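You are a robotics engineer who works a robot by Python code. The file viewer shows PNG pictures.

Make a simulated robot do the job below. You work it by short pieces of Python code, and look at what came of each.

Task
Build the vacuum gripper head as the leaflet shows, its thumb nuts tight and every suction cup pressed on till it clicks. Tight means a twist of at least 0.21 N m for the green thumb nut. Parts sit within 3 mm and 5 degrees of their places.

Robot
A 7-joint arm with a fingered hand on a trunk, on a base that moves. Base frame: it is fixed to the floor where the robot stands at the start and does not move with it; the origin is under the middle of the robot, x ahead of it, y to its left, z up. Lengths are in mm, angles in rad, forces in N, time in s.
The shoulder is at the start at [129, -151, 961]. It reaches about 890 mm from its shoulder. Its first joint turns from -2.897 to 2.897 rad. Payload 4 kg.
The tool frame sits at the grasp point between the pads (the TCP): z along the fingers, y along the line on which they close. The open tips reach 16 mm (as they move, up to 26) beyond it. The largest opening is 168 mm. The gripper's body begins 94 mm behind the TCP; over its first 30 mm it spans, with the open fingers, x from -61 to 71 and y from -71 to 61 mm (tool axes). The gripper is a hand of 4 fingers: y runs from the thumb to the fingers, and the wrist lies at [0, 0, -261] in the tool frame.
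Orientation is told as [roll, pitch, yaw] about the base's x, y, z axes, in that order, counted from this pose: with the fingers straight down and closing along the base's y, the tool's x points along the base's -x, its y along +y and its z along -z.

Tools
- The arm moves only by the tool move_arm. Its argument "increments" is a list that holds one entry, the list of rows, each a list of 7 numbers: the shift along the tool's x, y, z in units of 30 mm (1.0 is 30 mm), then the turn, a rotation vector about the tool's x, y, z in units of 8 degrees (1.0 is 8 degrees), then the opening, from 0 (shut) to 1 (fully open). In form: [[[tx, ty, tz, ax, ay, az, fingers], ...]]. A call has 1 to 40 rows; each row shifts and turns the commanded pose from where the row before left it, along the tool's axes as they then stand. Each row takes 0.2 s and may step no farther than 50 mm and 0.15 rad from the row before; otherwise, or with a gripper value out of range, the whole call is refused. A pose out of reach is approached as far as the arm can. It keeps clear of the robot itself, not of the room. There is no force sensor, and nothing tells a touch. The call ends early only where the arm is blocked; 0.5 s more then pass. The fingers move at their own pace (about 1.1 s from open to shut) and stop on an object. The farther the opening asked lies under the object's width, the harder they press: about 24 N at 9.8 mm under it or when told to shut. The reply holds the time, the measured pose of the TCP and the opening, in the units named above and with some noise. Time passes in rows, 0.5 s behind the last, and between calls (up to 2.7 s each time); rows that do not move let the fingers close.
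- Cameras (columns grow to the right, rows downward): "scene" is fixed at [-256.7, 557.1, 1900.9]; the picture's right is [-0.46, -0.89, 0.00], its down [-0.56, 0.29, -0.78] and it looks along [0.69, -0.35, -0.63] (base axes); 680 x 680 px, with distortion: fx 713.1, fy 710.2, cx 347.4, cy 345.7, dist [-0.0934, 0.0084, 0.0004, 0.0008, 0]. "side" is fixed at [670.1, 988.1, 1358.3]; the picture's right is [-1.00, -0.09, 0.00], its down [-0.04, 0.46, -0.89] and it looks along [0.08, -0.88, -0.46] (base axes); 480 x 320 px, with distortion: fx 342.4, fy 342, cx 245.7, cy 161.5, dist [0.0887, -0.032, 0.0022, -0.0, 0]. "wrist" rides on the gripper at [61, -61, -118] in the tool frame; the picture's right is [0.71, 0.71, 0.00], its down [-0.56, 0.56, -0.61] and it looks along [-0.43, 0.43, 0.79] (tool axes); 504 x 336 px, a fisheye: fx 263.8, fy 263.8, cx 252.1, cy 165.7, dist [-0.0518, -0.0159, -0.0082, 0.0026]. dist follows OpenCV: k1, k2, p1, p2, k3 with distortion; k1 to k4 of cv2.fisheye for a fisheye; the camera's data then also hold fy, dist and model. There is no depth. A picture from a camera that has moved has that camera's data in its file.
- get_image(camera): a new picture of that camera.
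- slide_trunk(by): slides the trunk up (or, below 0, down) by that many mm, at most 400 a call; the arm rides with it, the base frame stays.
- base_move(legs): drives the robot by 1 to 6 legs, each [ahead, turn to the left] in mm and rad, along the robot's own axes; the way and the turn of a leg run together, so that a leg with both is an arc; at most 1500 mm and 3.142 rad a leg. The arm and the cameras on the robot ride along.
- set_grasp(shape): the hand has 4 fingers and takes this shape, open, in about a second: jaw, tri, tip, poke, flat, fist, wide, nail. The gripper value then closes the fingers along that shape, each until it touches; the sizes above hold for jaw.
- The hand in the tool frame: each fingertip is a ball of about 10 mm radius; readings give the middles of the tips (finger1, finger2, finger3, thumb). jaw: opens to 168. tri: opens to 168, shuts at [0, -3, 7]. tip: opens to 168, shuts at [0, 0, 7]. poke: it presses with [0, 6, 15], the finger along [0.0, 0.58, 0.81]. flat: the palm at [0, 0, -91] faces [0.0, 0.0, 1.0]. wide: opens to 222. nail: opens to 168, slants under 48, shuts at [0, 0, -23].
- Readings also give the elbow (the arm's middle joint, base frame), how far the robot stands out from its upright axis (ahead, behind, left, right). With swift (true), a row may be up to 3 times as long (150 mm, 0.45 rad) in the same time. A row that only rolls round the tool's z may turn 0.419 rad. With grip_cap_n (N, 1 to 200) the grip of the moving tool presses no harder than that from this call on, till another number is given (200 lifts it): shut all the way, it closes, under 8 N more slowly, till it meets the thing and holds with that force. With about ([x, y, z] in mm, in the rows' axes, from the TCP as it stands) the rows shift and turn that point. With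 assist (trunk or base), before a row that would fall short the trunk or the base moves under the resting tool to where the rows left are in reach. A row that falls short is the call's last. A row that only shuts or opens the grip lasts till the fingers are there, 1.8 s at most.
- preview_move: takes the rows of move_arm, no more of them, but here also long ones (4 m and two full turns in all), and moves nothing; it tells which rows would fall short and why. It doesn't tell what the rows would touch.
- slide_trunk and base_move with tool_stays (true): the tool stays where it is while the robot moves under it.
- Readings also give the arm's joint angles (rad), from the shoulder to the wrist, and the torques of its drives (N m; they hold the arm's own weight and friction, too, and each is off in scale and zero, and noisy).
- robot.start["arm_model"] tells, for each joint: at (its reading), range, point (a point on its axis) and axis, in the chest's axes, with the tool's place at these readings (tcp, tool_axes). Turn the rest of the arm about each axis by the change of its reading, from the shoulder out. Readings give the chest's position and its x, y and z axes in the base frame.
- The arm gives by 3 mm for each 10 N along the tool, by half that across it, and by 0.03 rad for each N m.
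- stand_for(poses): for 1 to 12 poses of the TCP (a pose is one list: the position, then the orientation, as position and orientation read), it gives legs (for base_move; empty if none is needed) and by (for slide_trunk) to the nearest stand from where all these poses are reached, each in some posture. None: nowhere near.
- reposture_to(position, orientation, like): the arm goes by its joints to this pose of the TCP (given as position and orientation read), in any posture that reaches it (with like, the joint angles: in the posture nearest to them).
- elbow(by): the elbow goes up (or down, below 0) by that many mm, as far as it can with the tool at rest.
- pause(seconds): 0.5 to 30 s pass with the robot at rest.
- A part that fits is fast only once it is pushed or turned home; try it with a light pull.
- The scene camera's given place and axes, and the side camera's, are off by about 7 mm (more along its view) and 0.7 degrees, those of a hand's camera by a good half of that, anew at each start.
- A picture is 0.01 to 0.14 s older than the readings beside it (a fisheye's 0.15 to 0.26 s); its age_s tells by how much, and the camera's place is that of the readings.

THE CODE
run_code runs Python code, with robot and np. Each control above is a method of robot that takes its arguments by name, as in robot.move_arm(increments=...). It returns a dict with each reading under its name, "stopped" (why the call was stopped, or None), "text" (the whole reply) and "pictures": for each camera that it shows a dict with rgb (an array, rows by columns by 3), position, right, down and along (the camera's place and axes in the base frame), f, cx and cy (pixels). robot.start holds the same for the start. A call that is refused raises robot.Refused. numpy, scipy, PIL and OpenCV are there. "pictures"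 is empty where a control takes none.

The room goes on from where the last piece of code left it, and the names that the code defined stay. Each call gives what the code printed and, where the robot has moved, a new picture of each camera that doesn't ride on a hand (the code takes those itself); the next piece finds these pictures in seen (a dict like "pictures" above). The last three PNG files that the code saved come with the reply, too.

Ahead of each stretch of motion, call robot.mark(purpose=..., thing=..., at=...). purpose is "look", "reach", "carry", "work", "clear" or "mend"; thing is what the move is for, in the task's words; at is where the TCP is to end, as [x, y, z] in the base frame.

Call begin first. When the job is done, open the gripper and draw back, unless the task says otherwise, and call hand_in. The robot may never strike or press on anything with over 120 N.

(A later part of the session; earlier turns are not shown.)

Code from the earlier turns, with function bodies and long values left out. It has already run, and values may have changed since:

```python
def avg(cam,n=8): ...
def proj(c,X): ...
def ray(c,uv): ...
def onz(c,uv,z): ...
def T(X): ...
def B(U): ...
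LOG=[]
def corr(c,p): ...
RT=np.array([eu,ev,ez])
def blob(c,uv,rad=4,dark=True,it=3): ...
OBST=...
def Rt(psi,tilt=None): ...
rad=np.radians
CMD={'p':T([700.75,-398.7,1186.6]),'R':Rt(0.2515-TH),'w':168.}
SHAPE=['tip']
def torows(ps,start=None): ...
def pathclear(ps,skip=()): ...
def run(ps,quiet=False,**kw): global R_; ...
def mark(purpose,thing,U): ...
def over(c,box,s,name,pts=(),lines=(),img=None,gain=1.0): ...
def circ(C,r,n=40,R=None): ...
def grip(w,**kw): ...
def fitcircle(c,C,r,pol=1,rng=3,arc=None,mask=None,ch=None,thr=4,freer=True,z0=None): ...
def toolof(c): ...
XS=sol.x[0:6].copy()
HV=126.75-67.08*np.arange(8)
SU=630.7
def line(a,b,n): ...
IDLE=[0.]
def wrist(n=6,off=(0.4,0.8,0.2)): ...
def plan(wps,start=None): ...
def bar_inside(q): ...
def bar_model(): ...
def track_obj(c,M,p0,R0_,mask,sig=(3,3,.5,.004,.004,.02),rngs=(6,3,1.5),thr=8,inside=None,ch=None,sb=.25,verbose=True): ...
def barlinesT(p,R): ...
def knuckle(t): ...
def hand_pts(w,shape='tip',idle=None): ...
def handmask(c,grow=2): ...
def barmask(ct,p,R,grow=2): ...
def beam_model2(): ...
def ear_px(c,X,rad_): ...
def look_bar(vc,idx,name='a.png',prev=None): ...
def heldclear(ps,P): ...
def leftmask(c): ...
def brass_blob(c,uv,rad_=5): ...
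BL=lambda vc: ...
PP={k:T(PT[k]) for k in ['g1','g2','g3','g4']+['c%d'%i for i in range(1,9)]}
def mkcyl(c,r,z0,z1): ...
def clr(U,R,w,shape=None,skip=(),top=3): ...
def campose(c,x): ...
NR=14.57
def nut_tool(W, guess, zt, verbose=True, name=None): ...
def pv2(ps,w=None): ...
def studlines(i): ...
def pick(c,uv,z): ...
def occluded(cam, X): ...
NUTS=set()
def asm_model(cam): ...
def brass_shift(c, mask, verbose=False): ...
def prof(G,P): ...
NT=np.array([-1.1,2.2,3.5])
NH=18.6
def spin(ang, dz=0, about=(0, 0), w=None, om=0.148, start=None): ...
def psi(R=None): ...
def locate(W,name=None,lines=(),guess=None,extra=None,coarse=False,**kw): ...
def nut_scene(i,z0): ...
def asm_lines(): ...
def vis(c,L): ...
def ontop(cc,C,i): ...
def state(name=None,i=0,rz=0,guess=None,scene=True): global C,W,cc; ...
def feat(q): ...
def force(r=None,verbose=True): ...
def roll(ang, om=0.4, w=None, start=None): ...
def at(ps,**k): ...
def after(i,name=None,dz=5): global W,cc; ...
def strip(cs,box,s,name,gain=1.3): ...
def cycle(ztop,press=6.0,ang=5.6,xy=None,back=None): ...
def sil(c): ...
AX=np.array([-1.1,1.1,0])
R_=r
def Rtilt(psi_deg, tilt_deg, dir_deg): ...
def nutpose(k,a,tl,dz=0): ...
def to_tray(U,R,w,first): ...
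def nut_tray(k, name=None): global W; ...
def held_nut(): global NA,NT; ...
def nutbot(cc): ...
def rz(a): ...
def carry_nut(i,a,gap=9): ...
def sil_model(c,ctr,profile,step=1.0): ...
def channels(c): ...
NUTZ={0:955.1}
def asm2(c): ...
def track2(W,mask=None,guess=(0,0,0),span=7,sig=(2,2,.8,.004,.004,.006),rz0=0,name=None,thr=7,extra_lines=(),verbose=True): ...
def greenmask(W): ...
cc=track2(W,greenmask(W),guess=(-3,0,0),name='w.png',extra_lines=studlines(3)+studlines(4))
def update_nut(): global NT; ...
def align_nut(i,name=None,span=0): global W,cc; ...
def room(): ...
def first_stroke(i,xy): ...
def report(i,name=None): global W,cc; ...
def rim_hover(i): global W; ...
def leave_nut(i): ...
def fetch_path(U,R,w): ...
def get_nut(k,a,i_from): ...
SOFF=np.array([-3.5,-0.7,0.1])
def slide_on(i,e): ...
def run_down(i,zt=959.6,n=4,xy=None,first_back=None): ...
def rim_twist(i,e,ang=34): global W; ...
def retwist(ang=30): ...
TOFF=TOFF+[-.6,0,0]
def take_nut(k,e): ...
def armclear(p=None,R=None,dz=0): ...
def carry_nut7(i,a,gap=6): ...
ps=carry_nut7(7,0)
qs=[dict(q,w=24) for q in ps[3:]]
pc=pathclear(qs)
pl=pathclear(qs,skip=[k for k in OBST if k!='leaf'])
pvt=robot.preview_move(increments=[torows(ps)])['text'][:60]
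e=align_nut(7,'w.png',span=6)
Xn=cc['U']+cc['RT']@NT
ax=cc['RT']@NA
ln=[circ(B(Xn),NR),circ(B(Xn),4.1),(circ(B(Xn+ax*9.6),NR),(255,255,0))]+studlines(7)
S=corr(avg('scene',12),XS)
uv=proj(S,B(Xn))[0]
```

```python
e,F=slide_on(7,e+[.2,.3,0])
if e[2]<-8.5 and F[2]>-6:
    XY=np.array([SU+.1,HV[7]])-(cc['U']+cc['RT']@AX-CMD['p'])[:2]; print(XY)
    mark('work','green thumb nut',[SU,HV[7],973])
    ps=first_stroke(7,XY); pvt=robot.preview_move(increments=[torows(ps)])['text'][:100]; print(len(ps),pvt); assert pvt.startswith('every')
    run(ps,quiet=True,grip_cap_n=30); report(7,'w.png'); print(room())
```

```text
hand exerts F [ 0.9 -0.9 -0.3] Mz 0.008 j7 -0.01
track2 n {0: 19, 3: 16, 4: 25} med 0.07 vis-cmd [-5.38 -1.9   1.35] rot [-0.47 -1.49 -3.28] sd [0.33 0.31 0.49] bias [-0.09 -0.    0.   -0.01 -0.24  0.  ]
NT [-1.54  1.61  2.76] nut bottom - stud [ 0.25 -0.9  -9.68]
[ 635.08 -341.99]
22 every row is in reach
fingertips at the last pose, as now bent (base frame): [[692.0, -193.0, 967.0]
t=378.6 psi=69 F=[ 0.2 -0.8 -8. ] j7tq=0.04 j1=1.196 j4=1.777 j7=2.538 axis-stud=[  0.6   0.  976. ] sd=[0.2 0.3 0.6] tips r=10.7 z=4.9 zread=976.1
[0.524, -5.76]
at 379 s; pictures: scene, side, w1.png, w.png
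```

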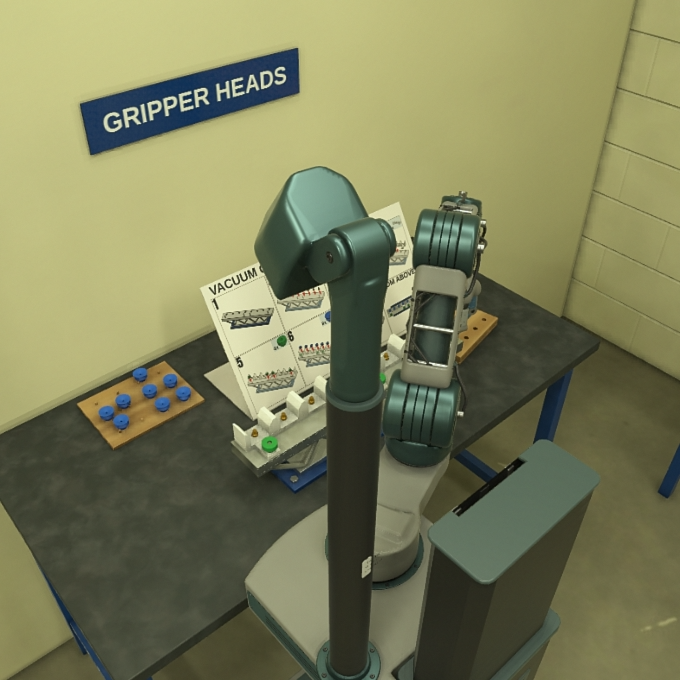

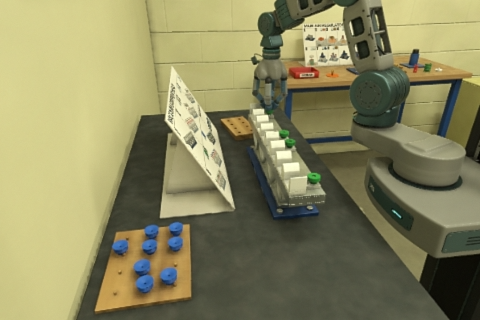

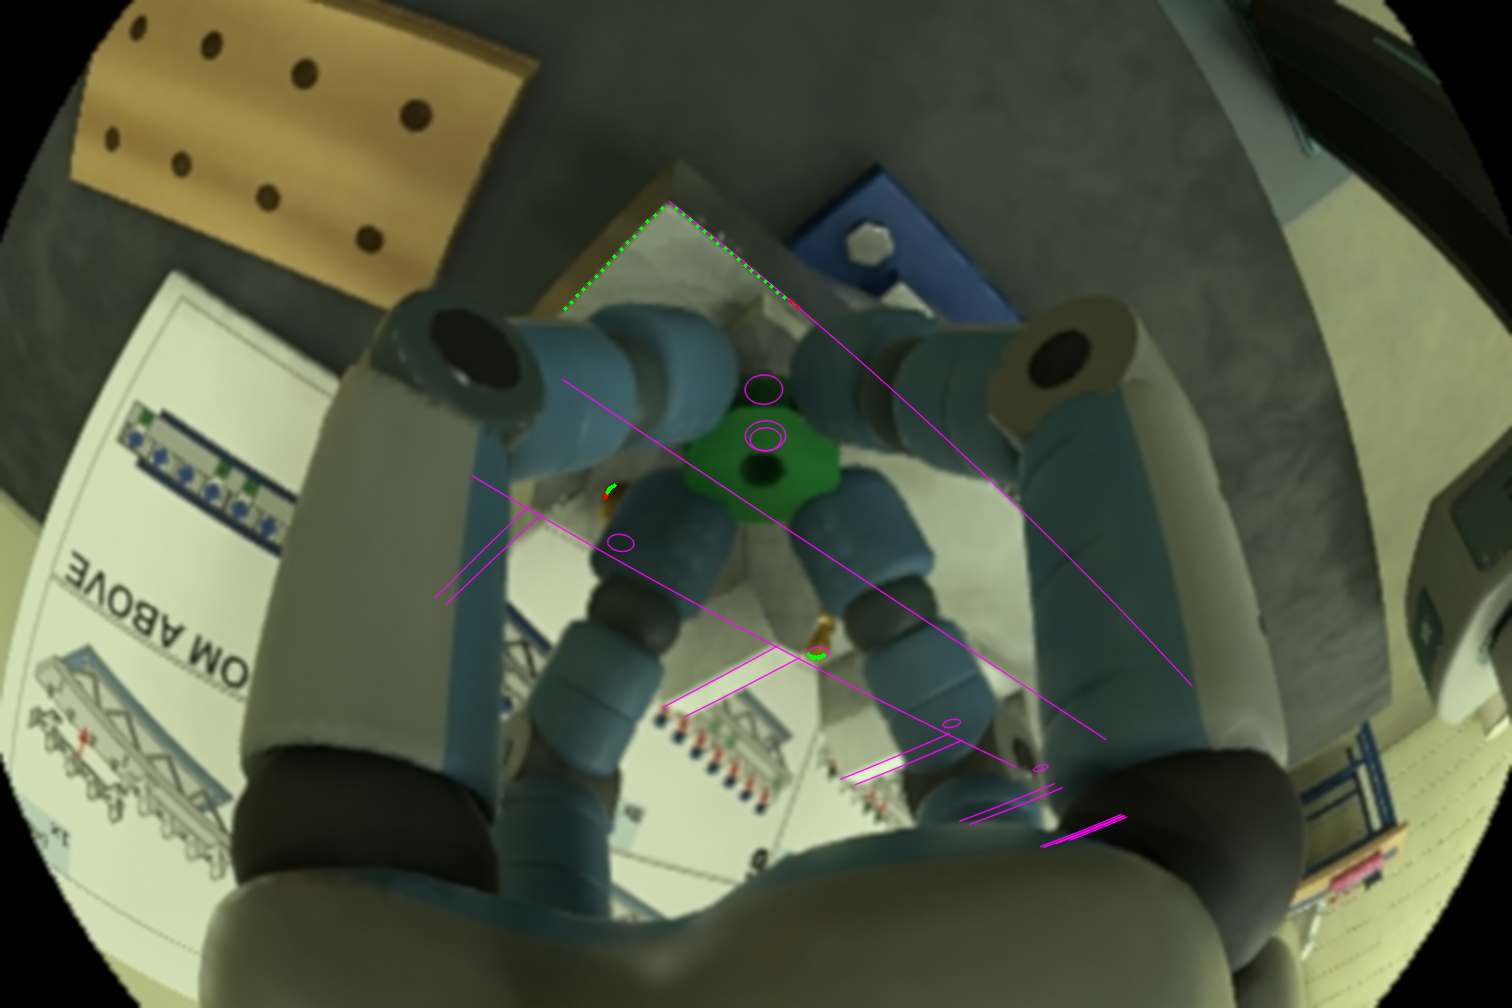

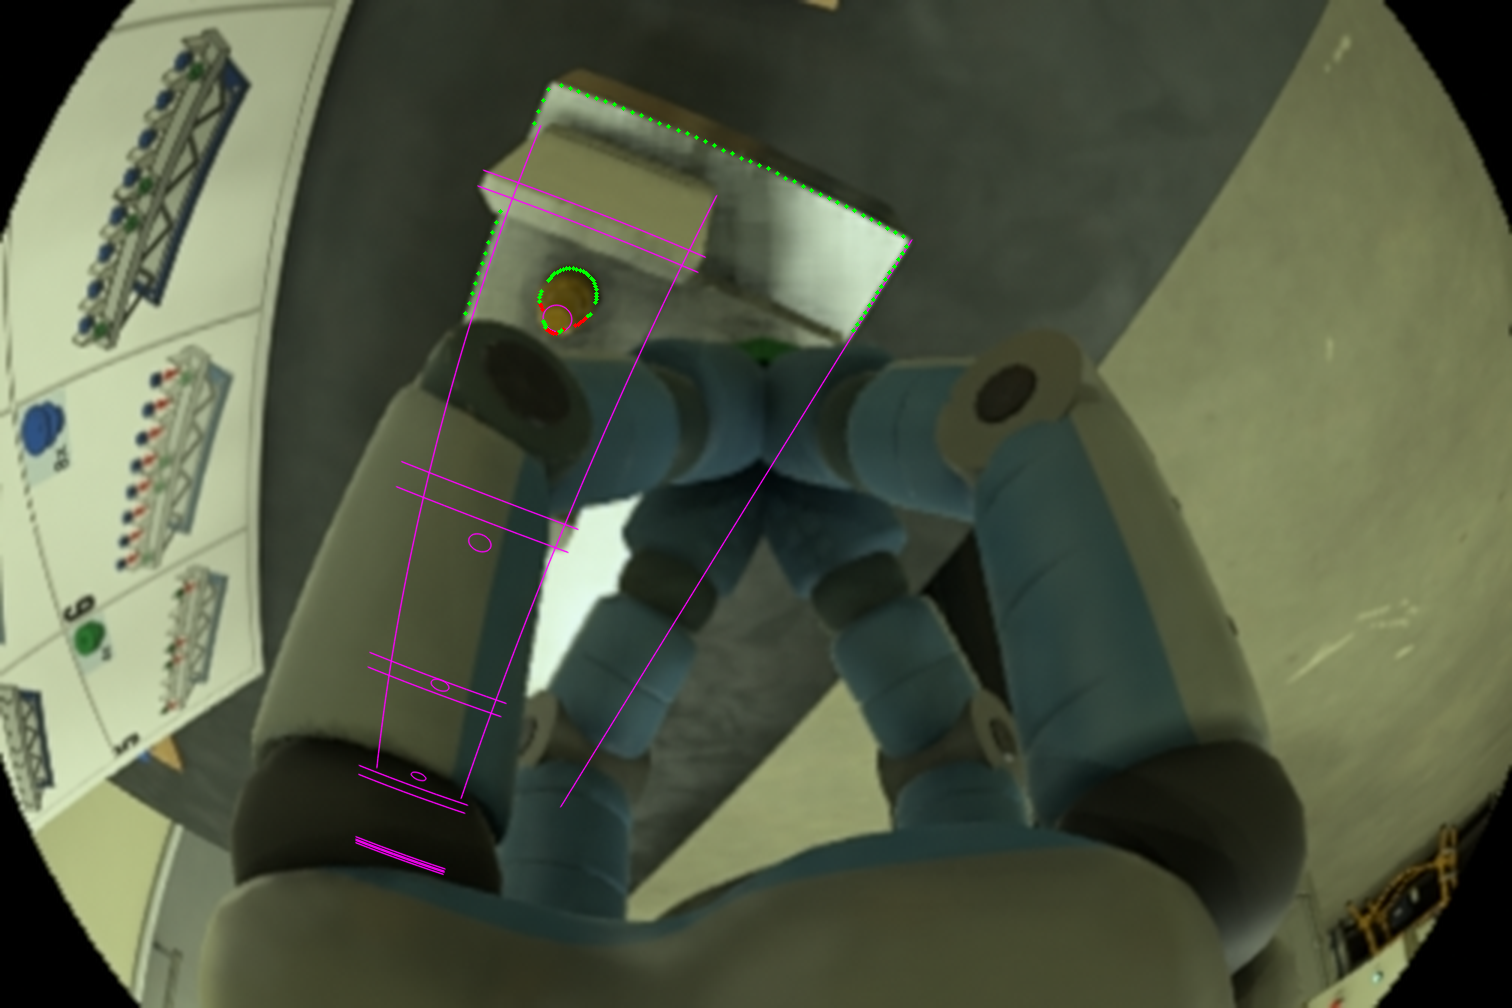

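```python
zt=959.5
for k in range(4):
    ps=cycle(zt,press=6.3,ang=5.8,back=5.5 if k==0 else None)[:-1]
    pvt=robot.preview_move(increments=[torows(ps)])['text'][:160]; assert pvt.startswith('every'),pvt
    run(ps,quiet=True); report(7); zt-=1.15
    if R_['joint torques'][6]>0.11: break
```

```text
t=385.7 psi=52 F=[ 1.   0.1 -7.6] j7tq=0.05 j1=1.194 j4=1.78 j7=2.827 axis-stud=[ -0.1  -0.3 974.6] sd=[0.2 0.4 0.7] tips r=10.7 z=4.9 zread=975.2
t=393.2 psi=52 F=[ 0.5  1.6 -7.7] j7tq=0.02 j1=1.185 j4=1.78 j7=2.829 axis-stud=[  0.   -0.9 973.6] sd=[0.3 0.4 0.7] tips r=10.7 z=4.9 zread=974.1
t=400.9 psi=52 F=[ 1.   0.1 -8.1] j7tq=0.05 j1=1.223 j4=1.766 j7=2.845 axis-stud=[  0.4  -0.6 972.6] sd=[0.3 0.4 0.7] tips r=10.7 z=4.9 zread=972.3
t=408.2 psi=52 F=[ 0.6  1.2 -8.2] j7tq=0.04 j1=1.218 j4=1.782 j7=2.838 axis-stud=[ -0.1  -0.3 971.5] sd=[0.3 0.4 0.7] tips r=10.7 z=4.9 zread=971.1
at 408 s; pictures: scene, side
```

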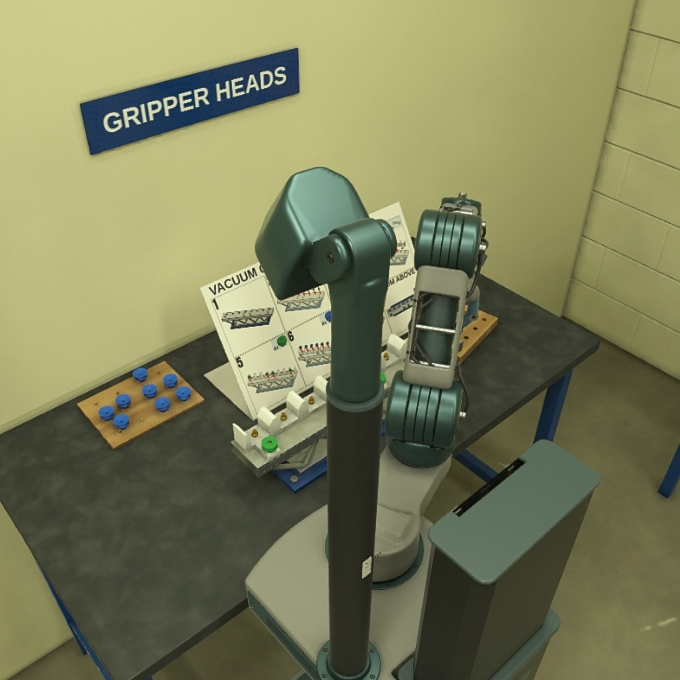

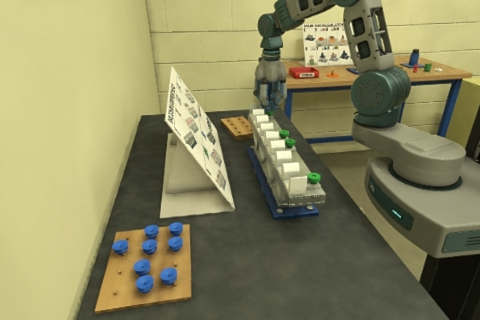

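```python
e=rim_hover(7)
if np.hypot(*e[:2])<4:
    rim_twist(7,e)
    if R_['joint torques'][6]<0.33:
        retwist(30 if R_['joint torques'][6]<0.25 else 24)
print(psi(),R_['joint angles'])
```

```text
hole [ 0.53 -0.12 21.6 ] 4.9 58 rim (array([-0.75,  1.26, 21.6 ]), np.float64(13.79), 27)
psi 105 nut rel. axis [  1.6   -1.26 -21.6 ]
hand exerts F [-0.6 -0.7  1.3] Mz -0.023 j7 0.01
[[20.3, -0.9, 6.9], [-0.2, 21.5, 6.5], [-22.3, 0.4, 6.3], [0.2, -20.0, 6.1]]
hand exerts F [ 0.4 -0.7  1. ] Mz -0.082 j7 0.07
hole [-1.08  1.43  4.7 ] 4.68 59 rim None
hand exerts F [-1.6  0.7  0.9] Mz 0.003 j7 -0.02
hand exerts F [1.6 0.8 2.2] Mz -0.224 j7 0.21
72.99999999999999 [1.288, -0.353, 0.344, 1.766, 0.01, 1.033, 2.499]
at 421 s; pictures: scene, side, w0.png, w1.png
```

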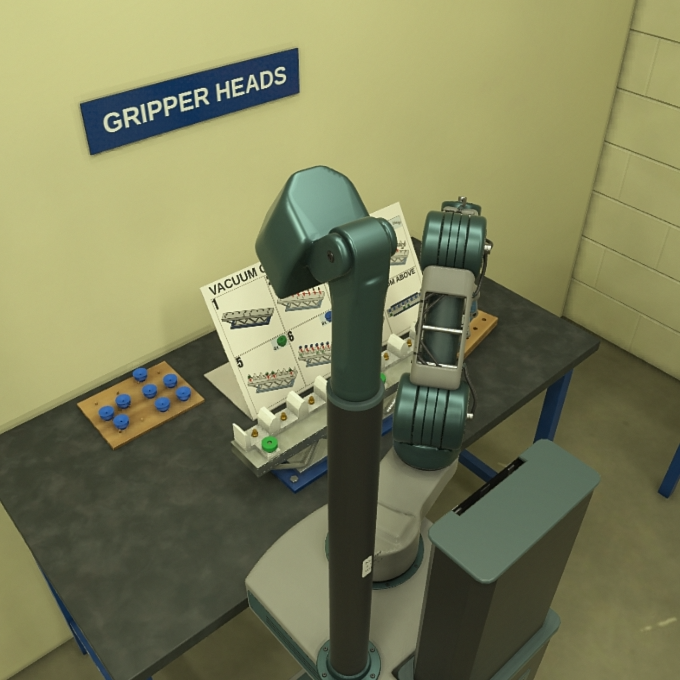

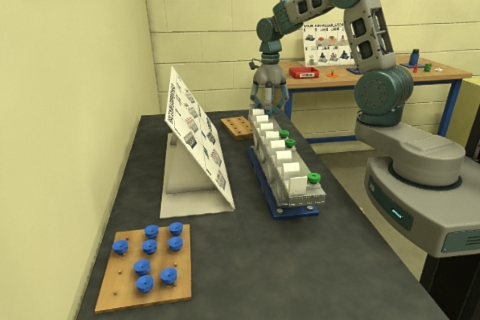

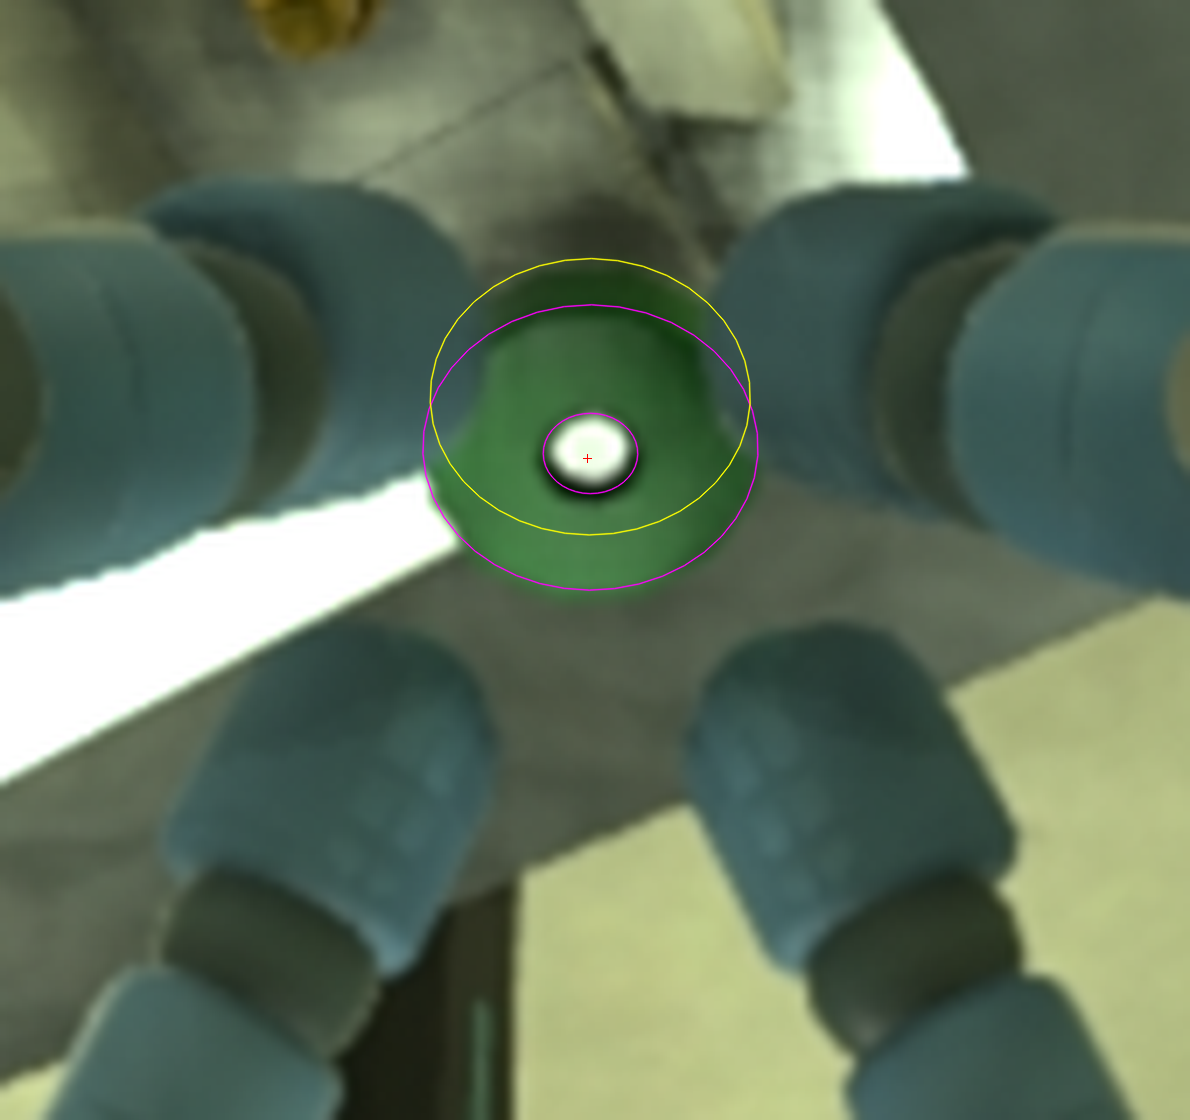

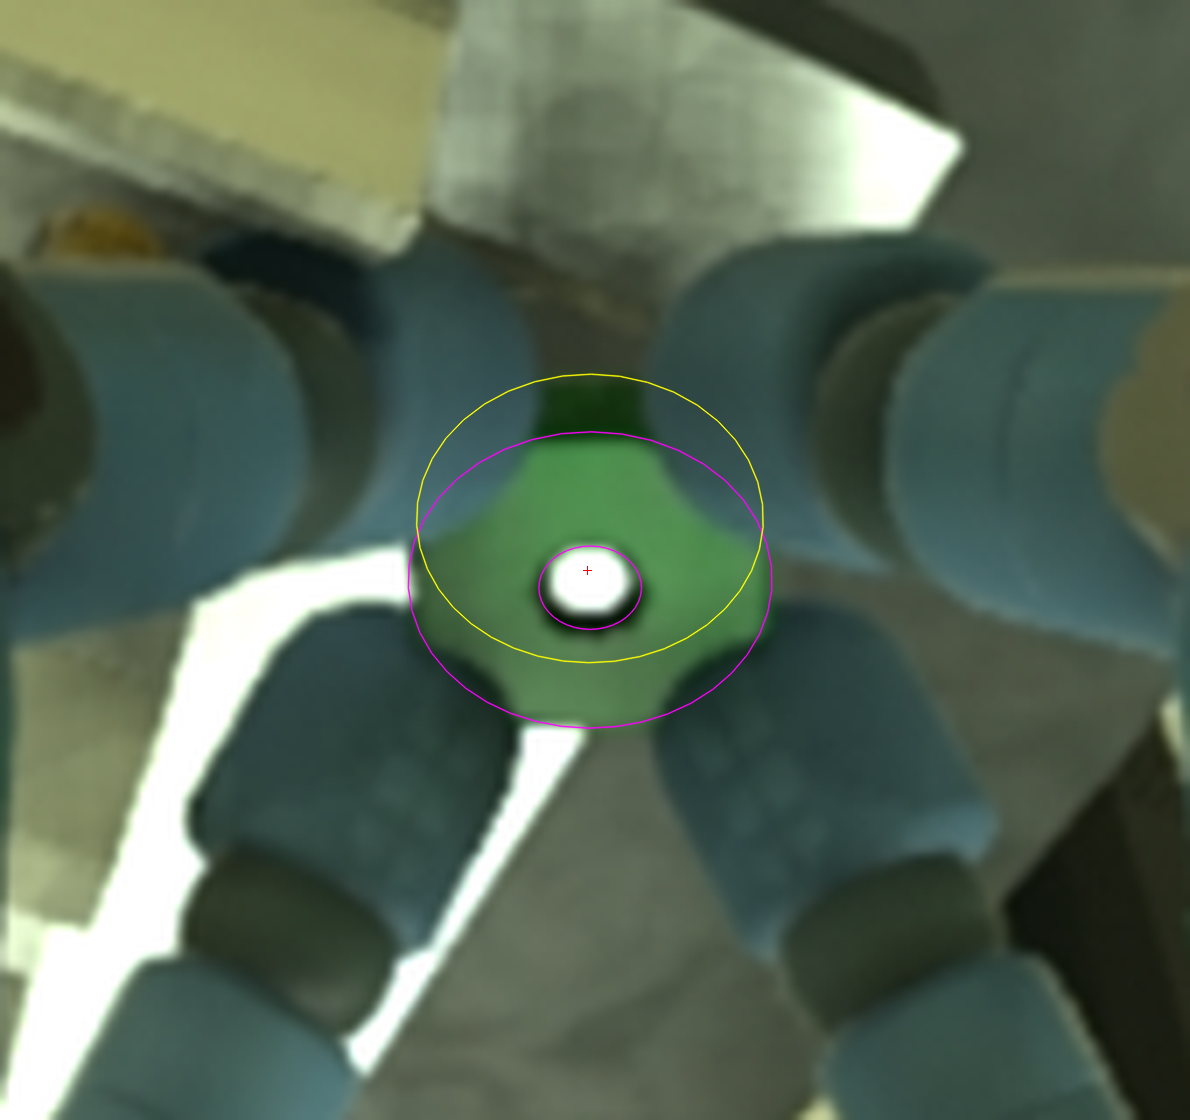

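```python
def retwist(ang=30):
    ps=at([],w=30.5); at(ps); ps+=roll(-rad(ang),om=.3,start=ps[-1]); run(ps,quiet=True)
    grip(0,grip_cap_n=20,quiet=True); force()
    run(roll(rad(ang),om=.2),quiet=True); force()
retwist(30); print(psi(),R_['joint angles'],R_['clock'])
```

```text
hand exerts F [ 0.6 -0.6 -0.2] Mz 0.031 j7 -0.04
hand exerts F [ 3.4 -0.1  2.3] Mz -0.621 j7 0.61
72.99999999999999 [1.293, -0.358, 0.339, 1.772, 0.009, 1.03, 2.489] 424.6
at 425 s; pictures: scene, side
```

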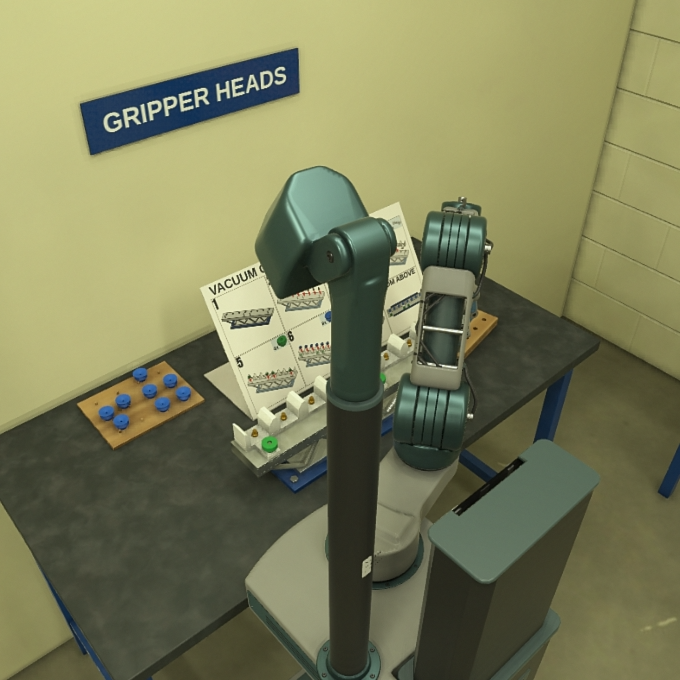

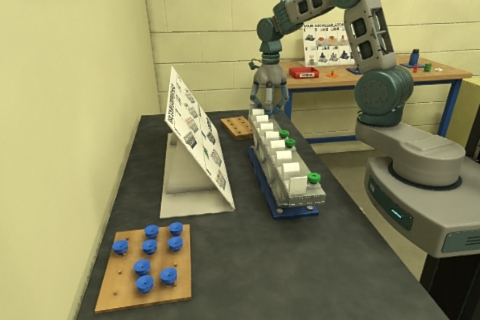

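```python
NUTS.add(7); NUTZ[7]=955.1; OBST['nut7']=mkcyl((SU,HV[7]),NR,936,955.1)
mark('clear','green thumb nut',[SU,HV[7]+15,1020])
ps=at([],w=30.5); at(ps,z=961); st=ps[-1]; ps+=plan([dict(p=st['p']+[0,0,35],b=12,v=25),dict(p=st['p']+[5,15,62],psi=rad(psi()+12))],start=st)
run(ps,quiet=True)
R_=robot.set_grasp(shape='tip'); LOG.append(R_); SHAPE[0]='tip'; CMD['w']=168; IDLE[0]=0; print(R_['fingertips'],R_['clock'])
def cuppose(k,phi,tl=0,zb=841.):
    R=Rtilt(phi-90,tl,180); return np.r_[PP[k][:2],zb]-R@np.array([AX[0],AX[1],6.5]),R
U,R=cuppose('c6',65); Uh=U+[0,0,32]-TOFF
a0=psi(); d=(psi(R)-a0)%360; print(d)
wps=[dict(p=[670,110,1060],R=Rt(rad(a0+d*.5)),b=90,om=.148,w=60),dict(p=[850,240,1010],R=Rt(rad(a0+d*.82)),b=60,om=.148,w=42),dict(p=Uh+[-20,0,45],R=R,b=30,om=.148),dict(p=Uh,R=R)]
ps=plan(wps); at(ps); at(ps)
pc=pathclear(ps); pvt=robot.preview_move(increments=[torows(ps)])['text'][:60]; print(len(ps),pc,pathclear(ps,skip=[k for k in OBST if k!='leaf']),pvt)
assert pc[0]>7 and pvt.startswith('every')
mark('reach','blue suction cup',U)
run(ps); force()
W=wrist(8,off=tuple(TOFF-CMD['R']@AX))
L=[circ(B([p[0],p[1],848]),16) for k,p in PP.items() if k in OBST]
over(W,(0,0,504,336),3,'w.png',lines=L)
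```

```text
[[115.3, 0.3, -4.9], [0.6, 91.8, 8.2], [-112.5, -0.1, -4.0], [0.4, -92.6, 6.7]] 427.3
250.0
34 (17.4, 'c6', 31) (64.9, 'leaf', 24) every row is in reach
fingertips at the last pose, as now be
t=434.5 rows=34 cmd=[966.33 270.1  879.4 ] err=[-2.05 -0.7   0.8 ] rot=[-1.44  3.99 -4.36] w=43.0 tips=[[124.3, 0.1, -12.9], [0.1, 29.3, 6.1], [-124.0, 0.6, -12.9], [0.1, -30.0, 6.8]] q=[0.358, -0.768, 0.883, 1.166, 0.0, 1.094, -0.716] tq=[-0.12, -0.06, -17.64, -6.38, 0.08, -0.05, 0.01] trunk=4.0
hand exerts F [ 0.1 -0.3 -0.2] Mz -0.024 j7 0.01
at 434 s; pictures: scene, side, w.png
```

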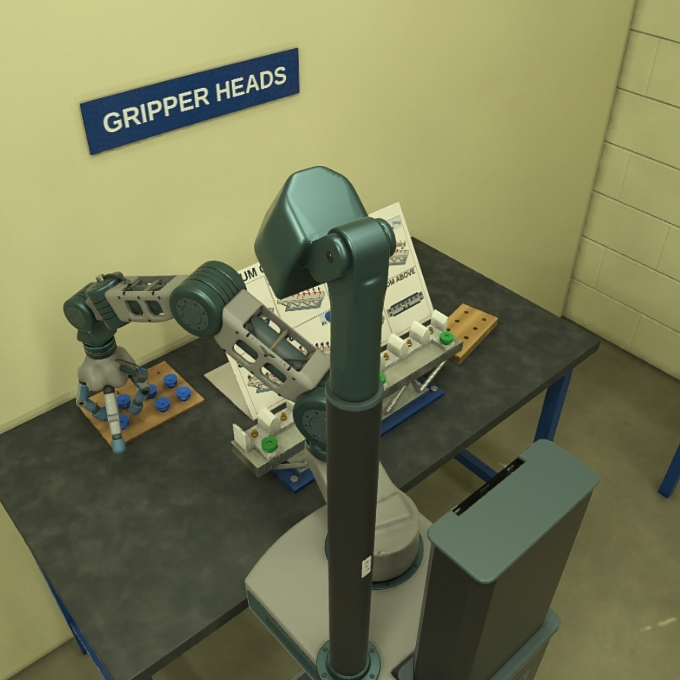

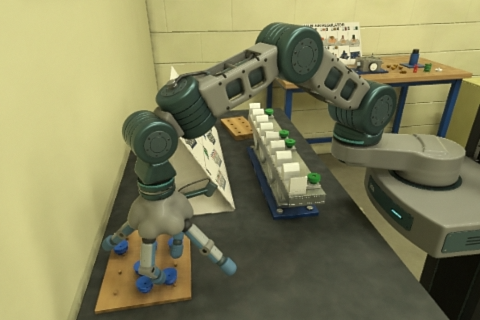

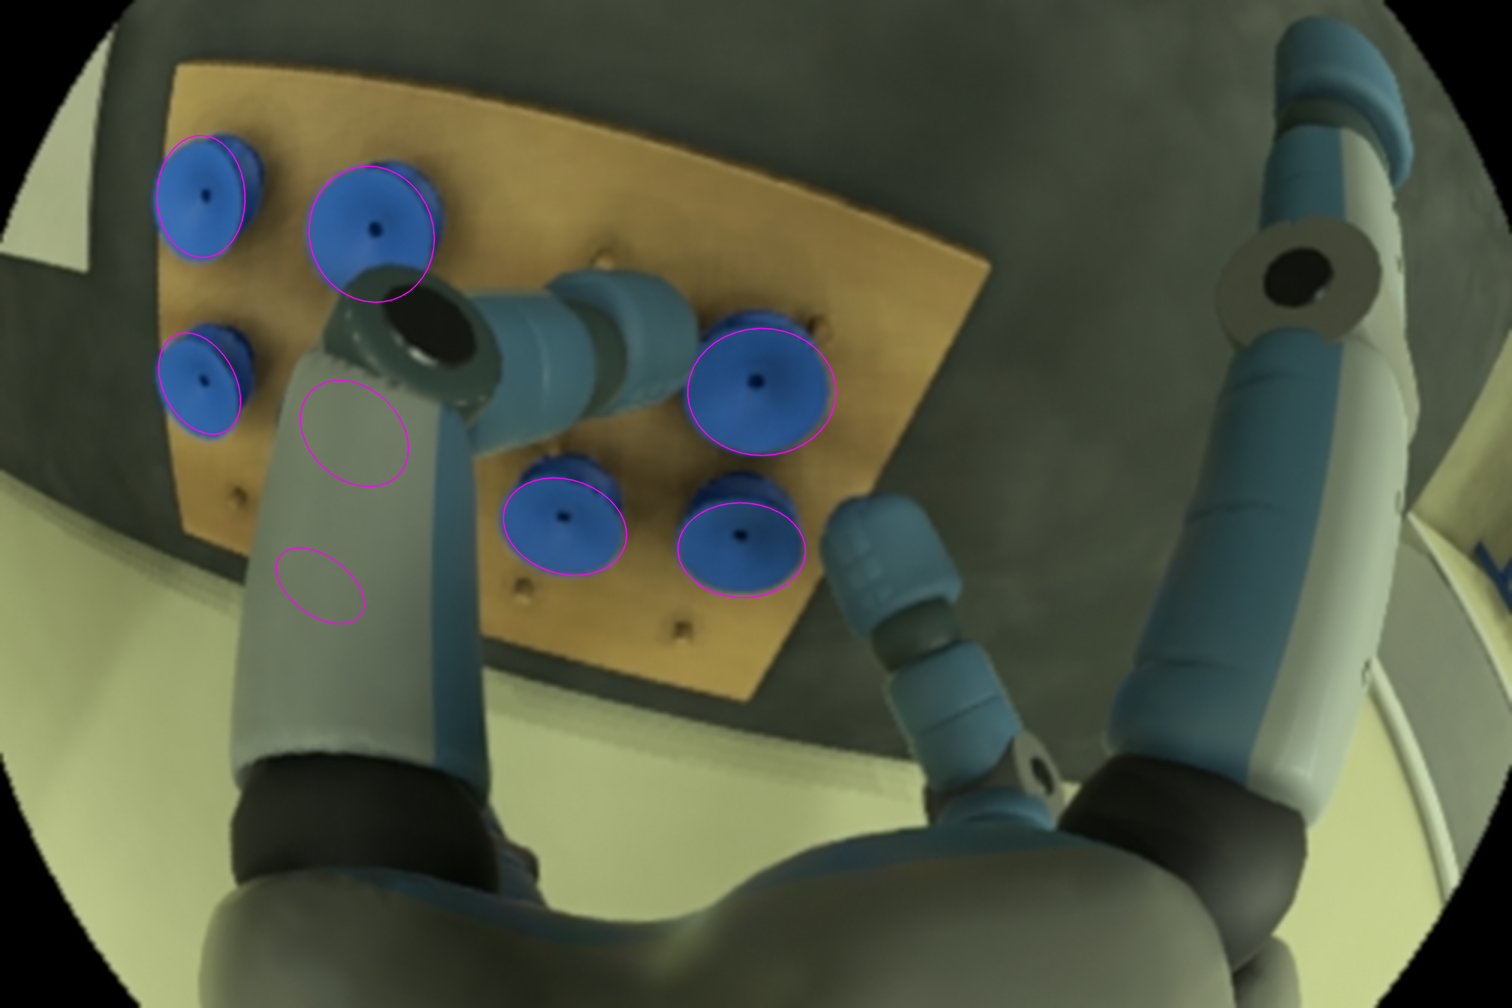

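```python
CR=16.0
def cupfit(W,k,z=848,rng=4,m=None,name=None):
    C0=B([*PP[k][:2],z]); ch=channels(W)[3]; c=dict(W); c['f64']=np.repeat(ch[...,None],3,2)
    hole=np.array(blob(W,proj(W,C0-[0,0,4.6])[0],rad=4))
    return hole
m=handmask(W,1)
for k in ('c6','c1','c2','c7','c8','c4'):
    h=cupfit(W,k); C0=B([*PP[k][:2],848])
    a=np.degrees(np.arctan2(*(proj(W,C0+[0,0,1])[0]-proj(W,C0)[0])[::-1]))
    f=fitcircle(W,C0,16,pol=1,rng=3,ch=(1,0,-1),mask=m,arc=[(a-100,a+100)])
    o=T(W['position']); r=T(np.ravel(ray(W,h))); Cc=T(f['C']); s=((Cc[:2]-o[:2])@r[:2])/(r[:2]@r[:2])
    print(k,'rim',(Cc-np.r_[PP[k][:2],848]).round(2),round(f['r'],2),f['n'],'hole on axis',(o+s*r-np.r_[Cc[:2],0]).round(2))
def prof_lines(k,prof,d=(0,0)): return [(circ(B([PP[k][0]+d[0],PP[k][1]+d[1],z]),r),col) for (r,z),col in zip(prof,((255,0,255),(255,255,0),(0,255,0),(255,0,0),(255,255,255)))]
pr=[(16,848),(13.5,837),(9,826)]
over(W,(160,140,280,205),12,'w.png',lines=prof_lines('c1',pr)+prof_lines('c2',pr),gain=1.8)
over(W,(45,38,155,152),10,'w1.png',lines=prof_lines('c8',pr)+prof_lines('c4',pr)+prof_lines('c7',pr),gain=1.8)
over(W,(215,95,290,160),16,'w2.png',lines=prof_lines('c6',pr),gain=1.8)
```

```text
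c6 rim [ 0.19 -1.38  0.  ] 15.88 35 hole on axis [ -0.08   0.23 842.62]
c1 rim [-1.22 -0.84  0.  ] 15.94 34 hole on axis [ -0.04   0.12 842.94]
c2 rim [ 0.66 -0.98  0.  ] 15.88 26 hole on axis [ -0.    -0.03 842.83]
c7 rim [ 0.73 -0.89  0.  ] 15.76 21 hole on axis [  0.07   0.08 842.38]
c8 rim [ 1.68 -1.29  0.  ] 15.8 40 hole on axis [ -0.07  -0.04 842.6 ]
c4 rim [ 2.29 -1.33  0.  ] 15.82 40 hole on axis [  0.03   0.04 842.63]
at 434 s; pictures: w.png, w1.png, w2.png
```

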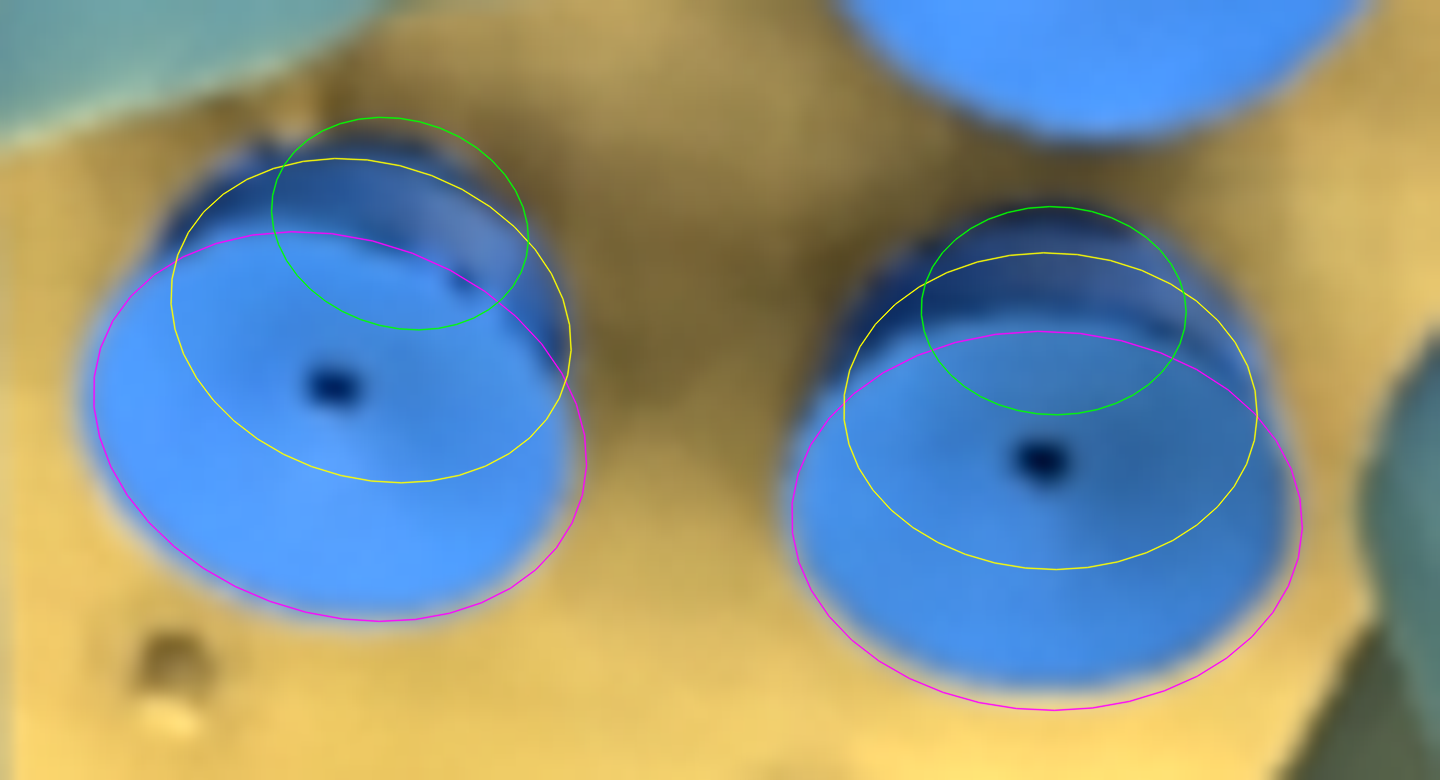

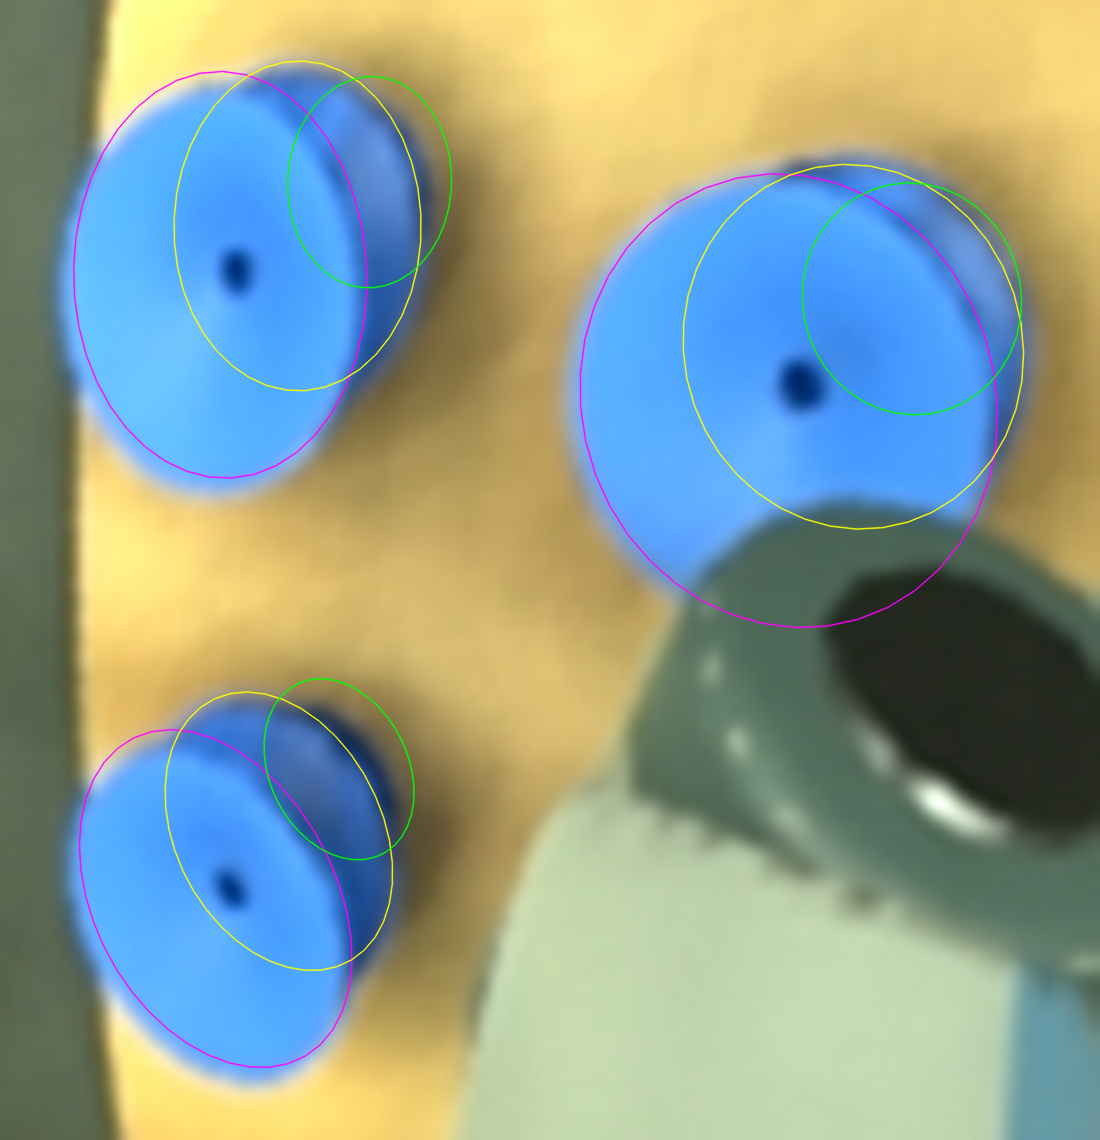

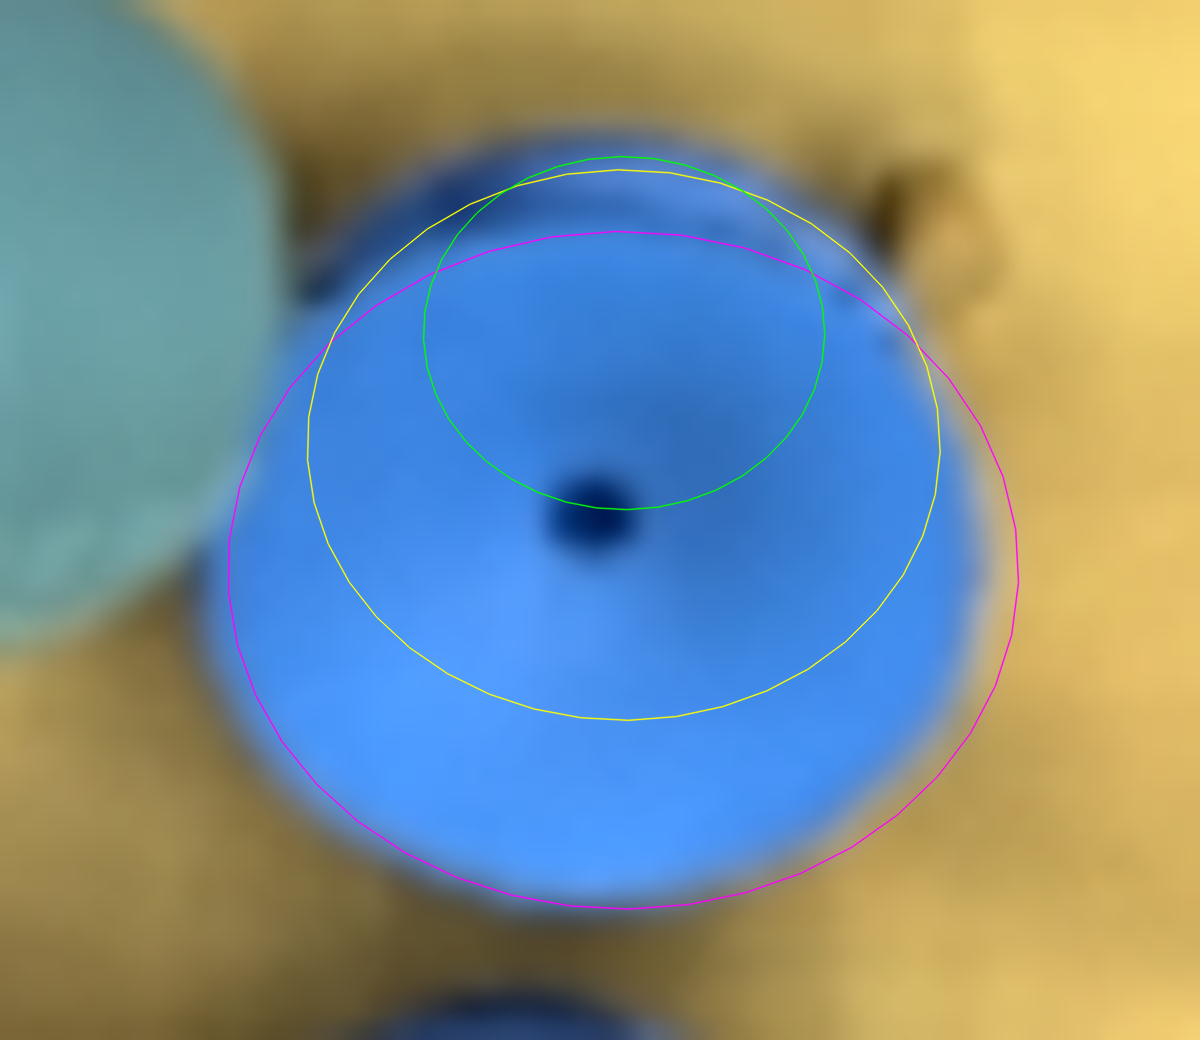

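```python
CR=15.85; CHD=5.35; CH=22.0
def blue(W):
    c=dict(W); return c
def cup_tray(k,name=None):
    global W
    W=wrist(8,off=tuple(TOFF-CMD['R']@AX)); m=handmask(W,1); C0=B([*PP[k][:2],848])
    h=np.array(blob(W,proj(W,C0-[0,0,CHD])[0],rad=7)); h=np.array(blob(W,h,rad=4)); Ch=np.ravel(onz(W,h,848-CHD))+[0,0,CHD]
    f=fitcircle(W,Ch,CR,pol=1,rng=3,ch=(1,0,-1),mask=m,arc=[(-10,190)])
    p,Rr=toolof(W); ctr=T(p)+RT@Rr@(AX+[0,0,6.5]); e=T(Ch)-ctr
    print('cup - grip centre',e,'rim-hole',None if f is None else (np.round(T(f['C']-Ch),2),round(f['r'],2),f['n']))
    if name: over(W,(170,70,340,230),7,name,lines=[circ(Ch,CR),(circ(Ch-[0,0,11],14.2),(255,255,0))],pts=[Ch-[0,0,CHD]],gain=1.3)
    return e
e=cup_tray('c6')
p=CMD['p']+e-[0,0,7.0]
ps=plan([dict(p=[p[0],p[1],p[2]+20],b=6,v=14),dict(p=p,v=11)]); run(ps,quiet=True); F,M=force()
grip(0,grip_cap_n=20); force(); e=cup_tray('c6','w.png')
```

```text
cup - grip centre [  1.56  -0.6  -25.  ] rim-hole (array([ 0.1 , -0.23,  0.  ]), np.float64(15.88), 35)
hand exerts F [ 0.2 -0.4 -0.8] Mz 0.035 j7 -0.05
t=437.1 rows=1 cmd=[967.88 269.5  847.4 ] err=[-3.8  -0.46 -0.  ] rot=[-0.48  1.33 -6.37] w=27.7 tips=[[113.8, -0.1, -4.1], [0.0, 23.2, 6.1], [-114.3, -1.0, -3.6], [0.1, -19.3, 4.7]] q=[0.356, -0.763, 0.944, 1.175, 0.002, 1.025, -0.719] tq=[-0.41, 0.1, -17.52, -6.36, 0.0, 0.04, -0.04] trunk=4.0
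hand exerts F [-0.2 -0.3 -0.3] Mz 0.026 j7 -0.04
cup - grip centre [2.46 2.77 7.  ] rim-hole (array([ 1.05, -0.67,  0.  ]), np.float64(15.4), 23)
at 437 s; pictures: scene, side, w.png
```

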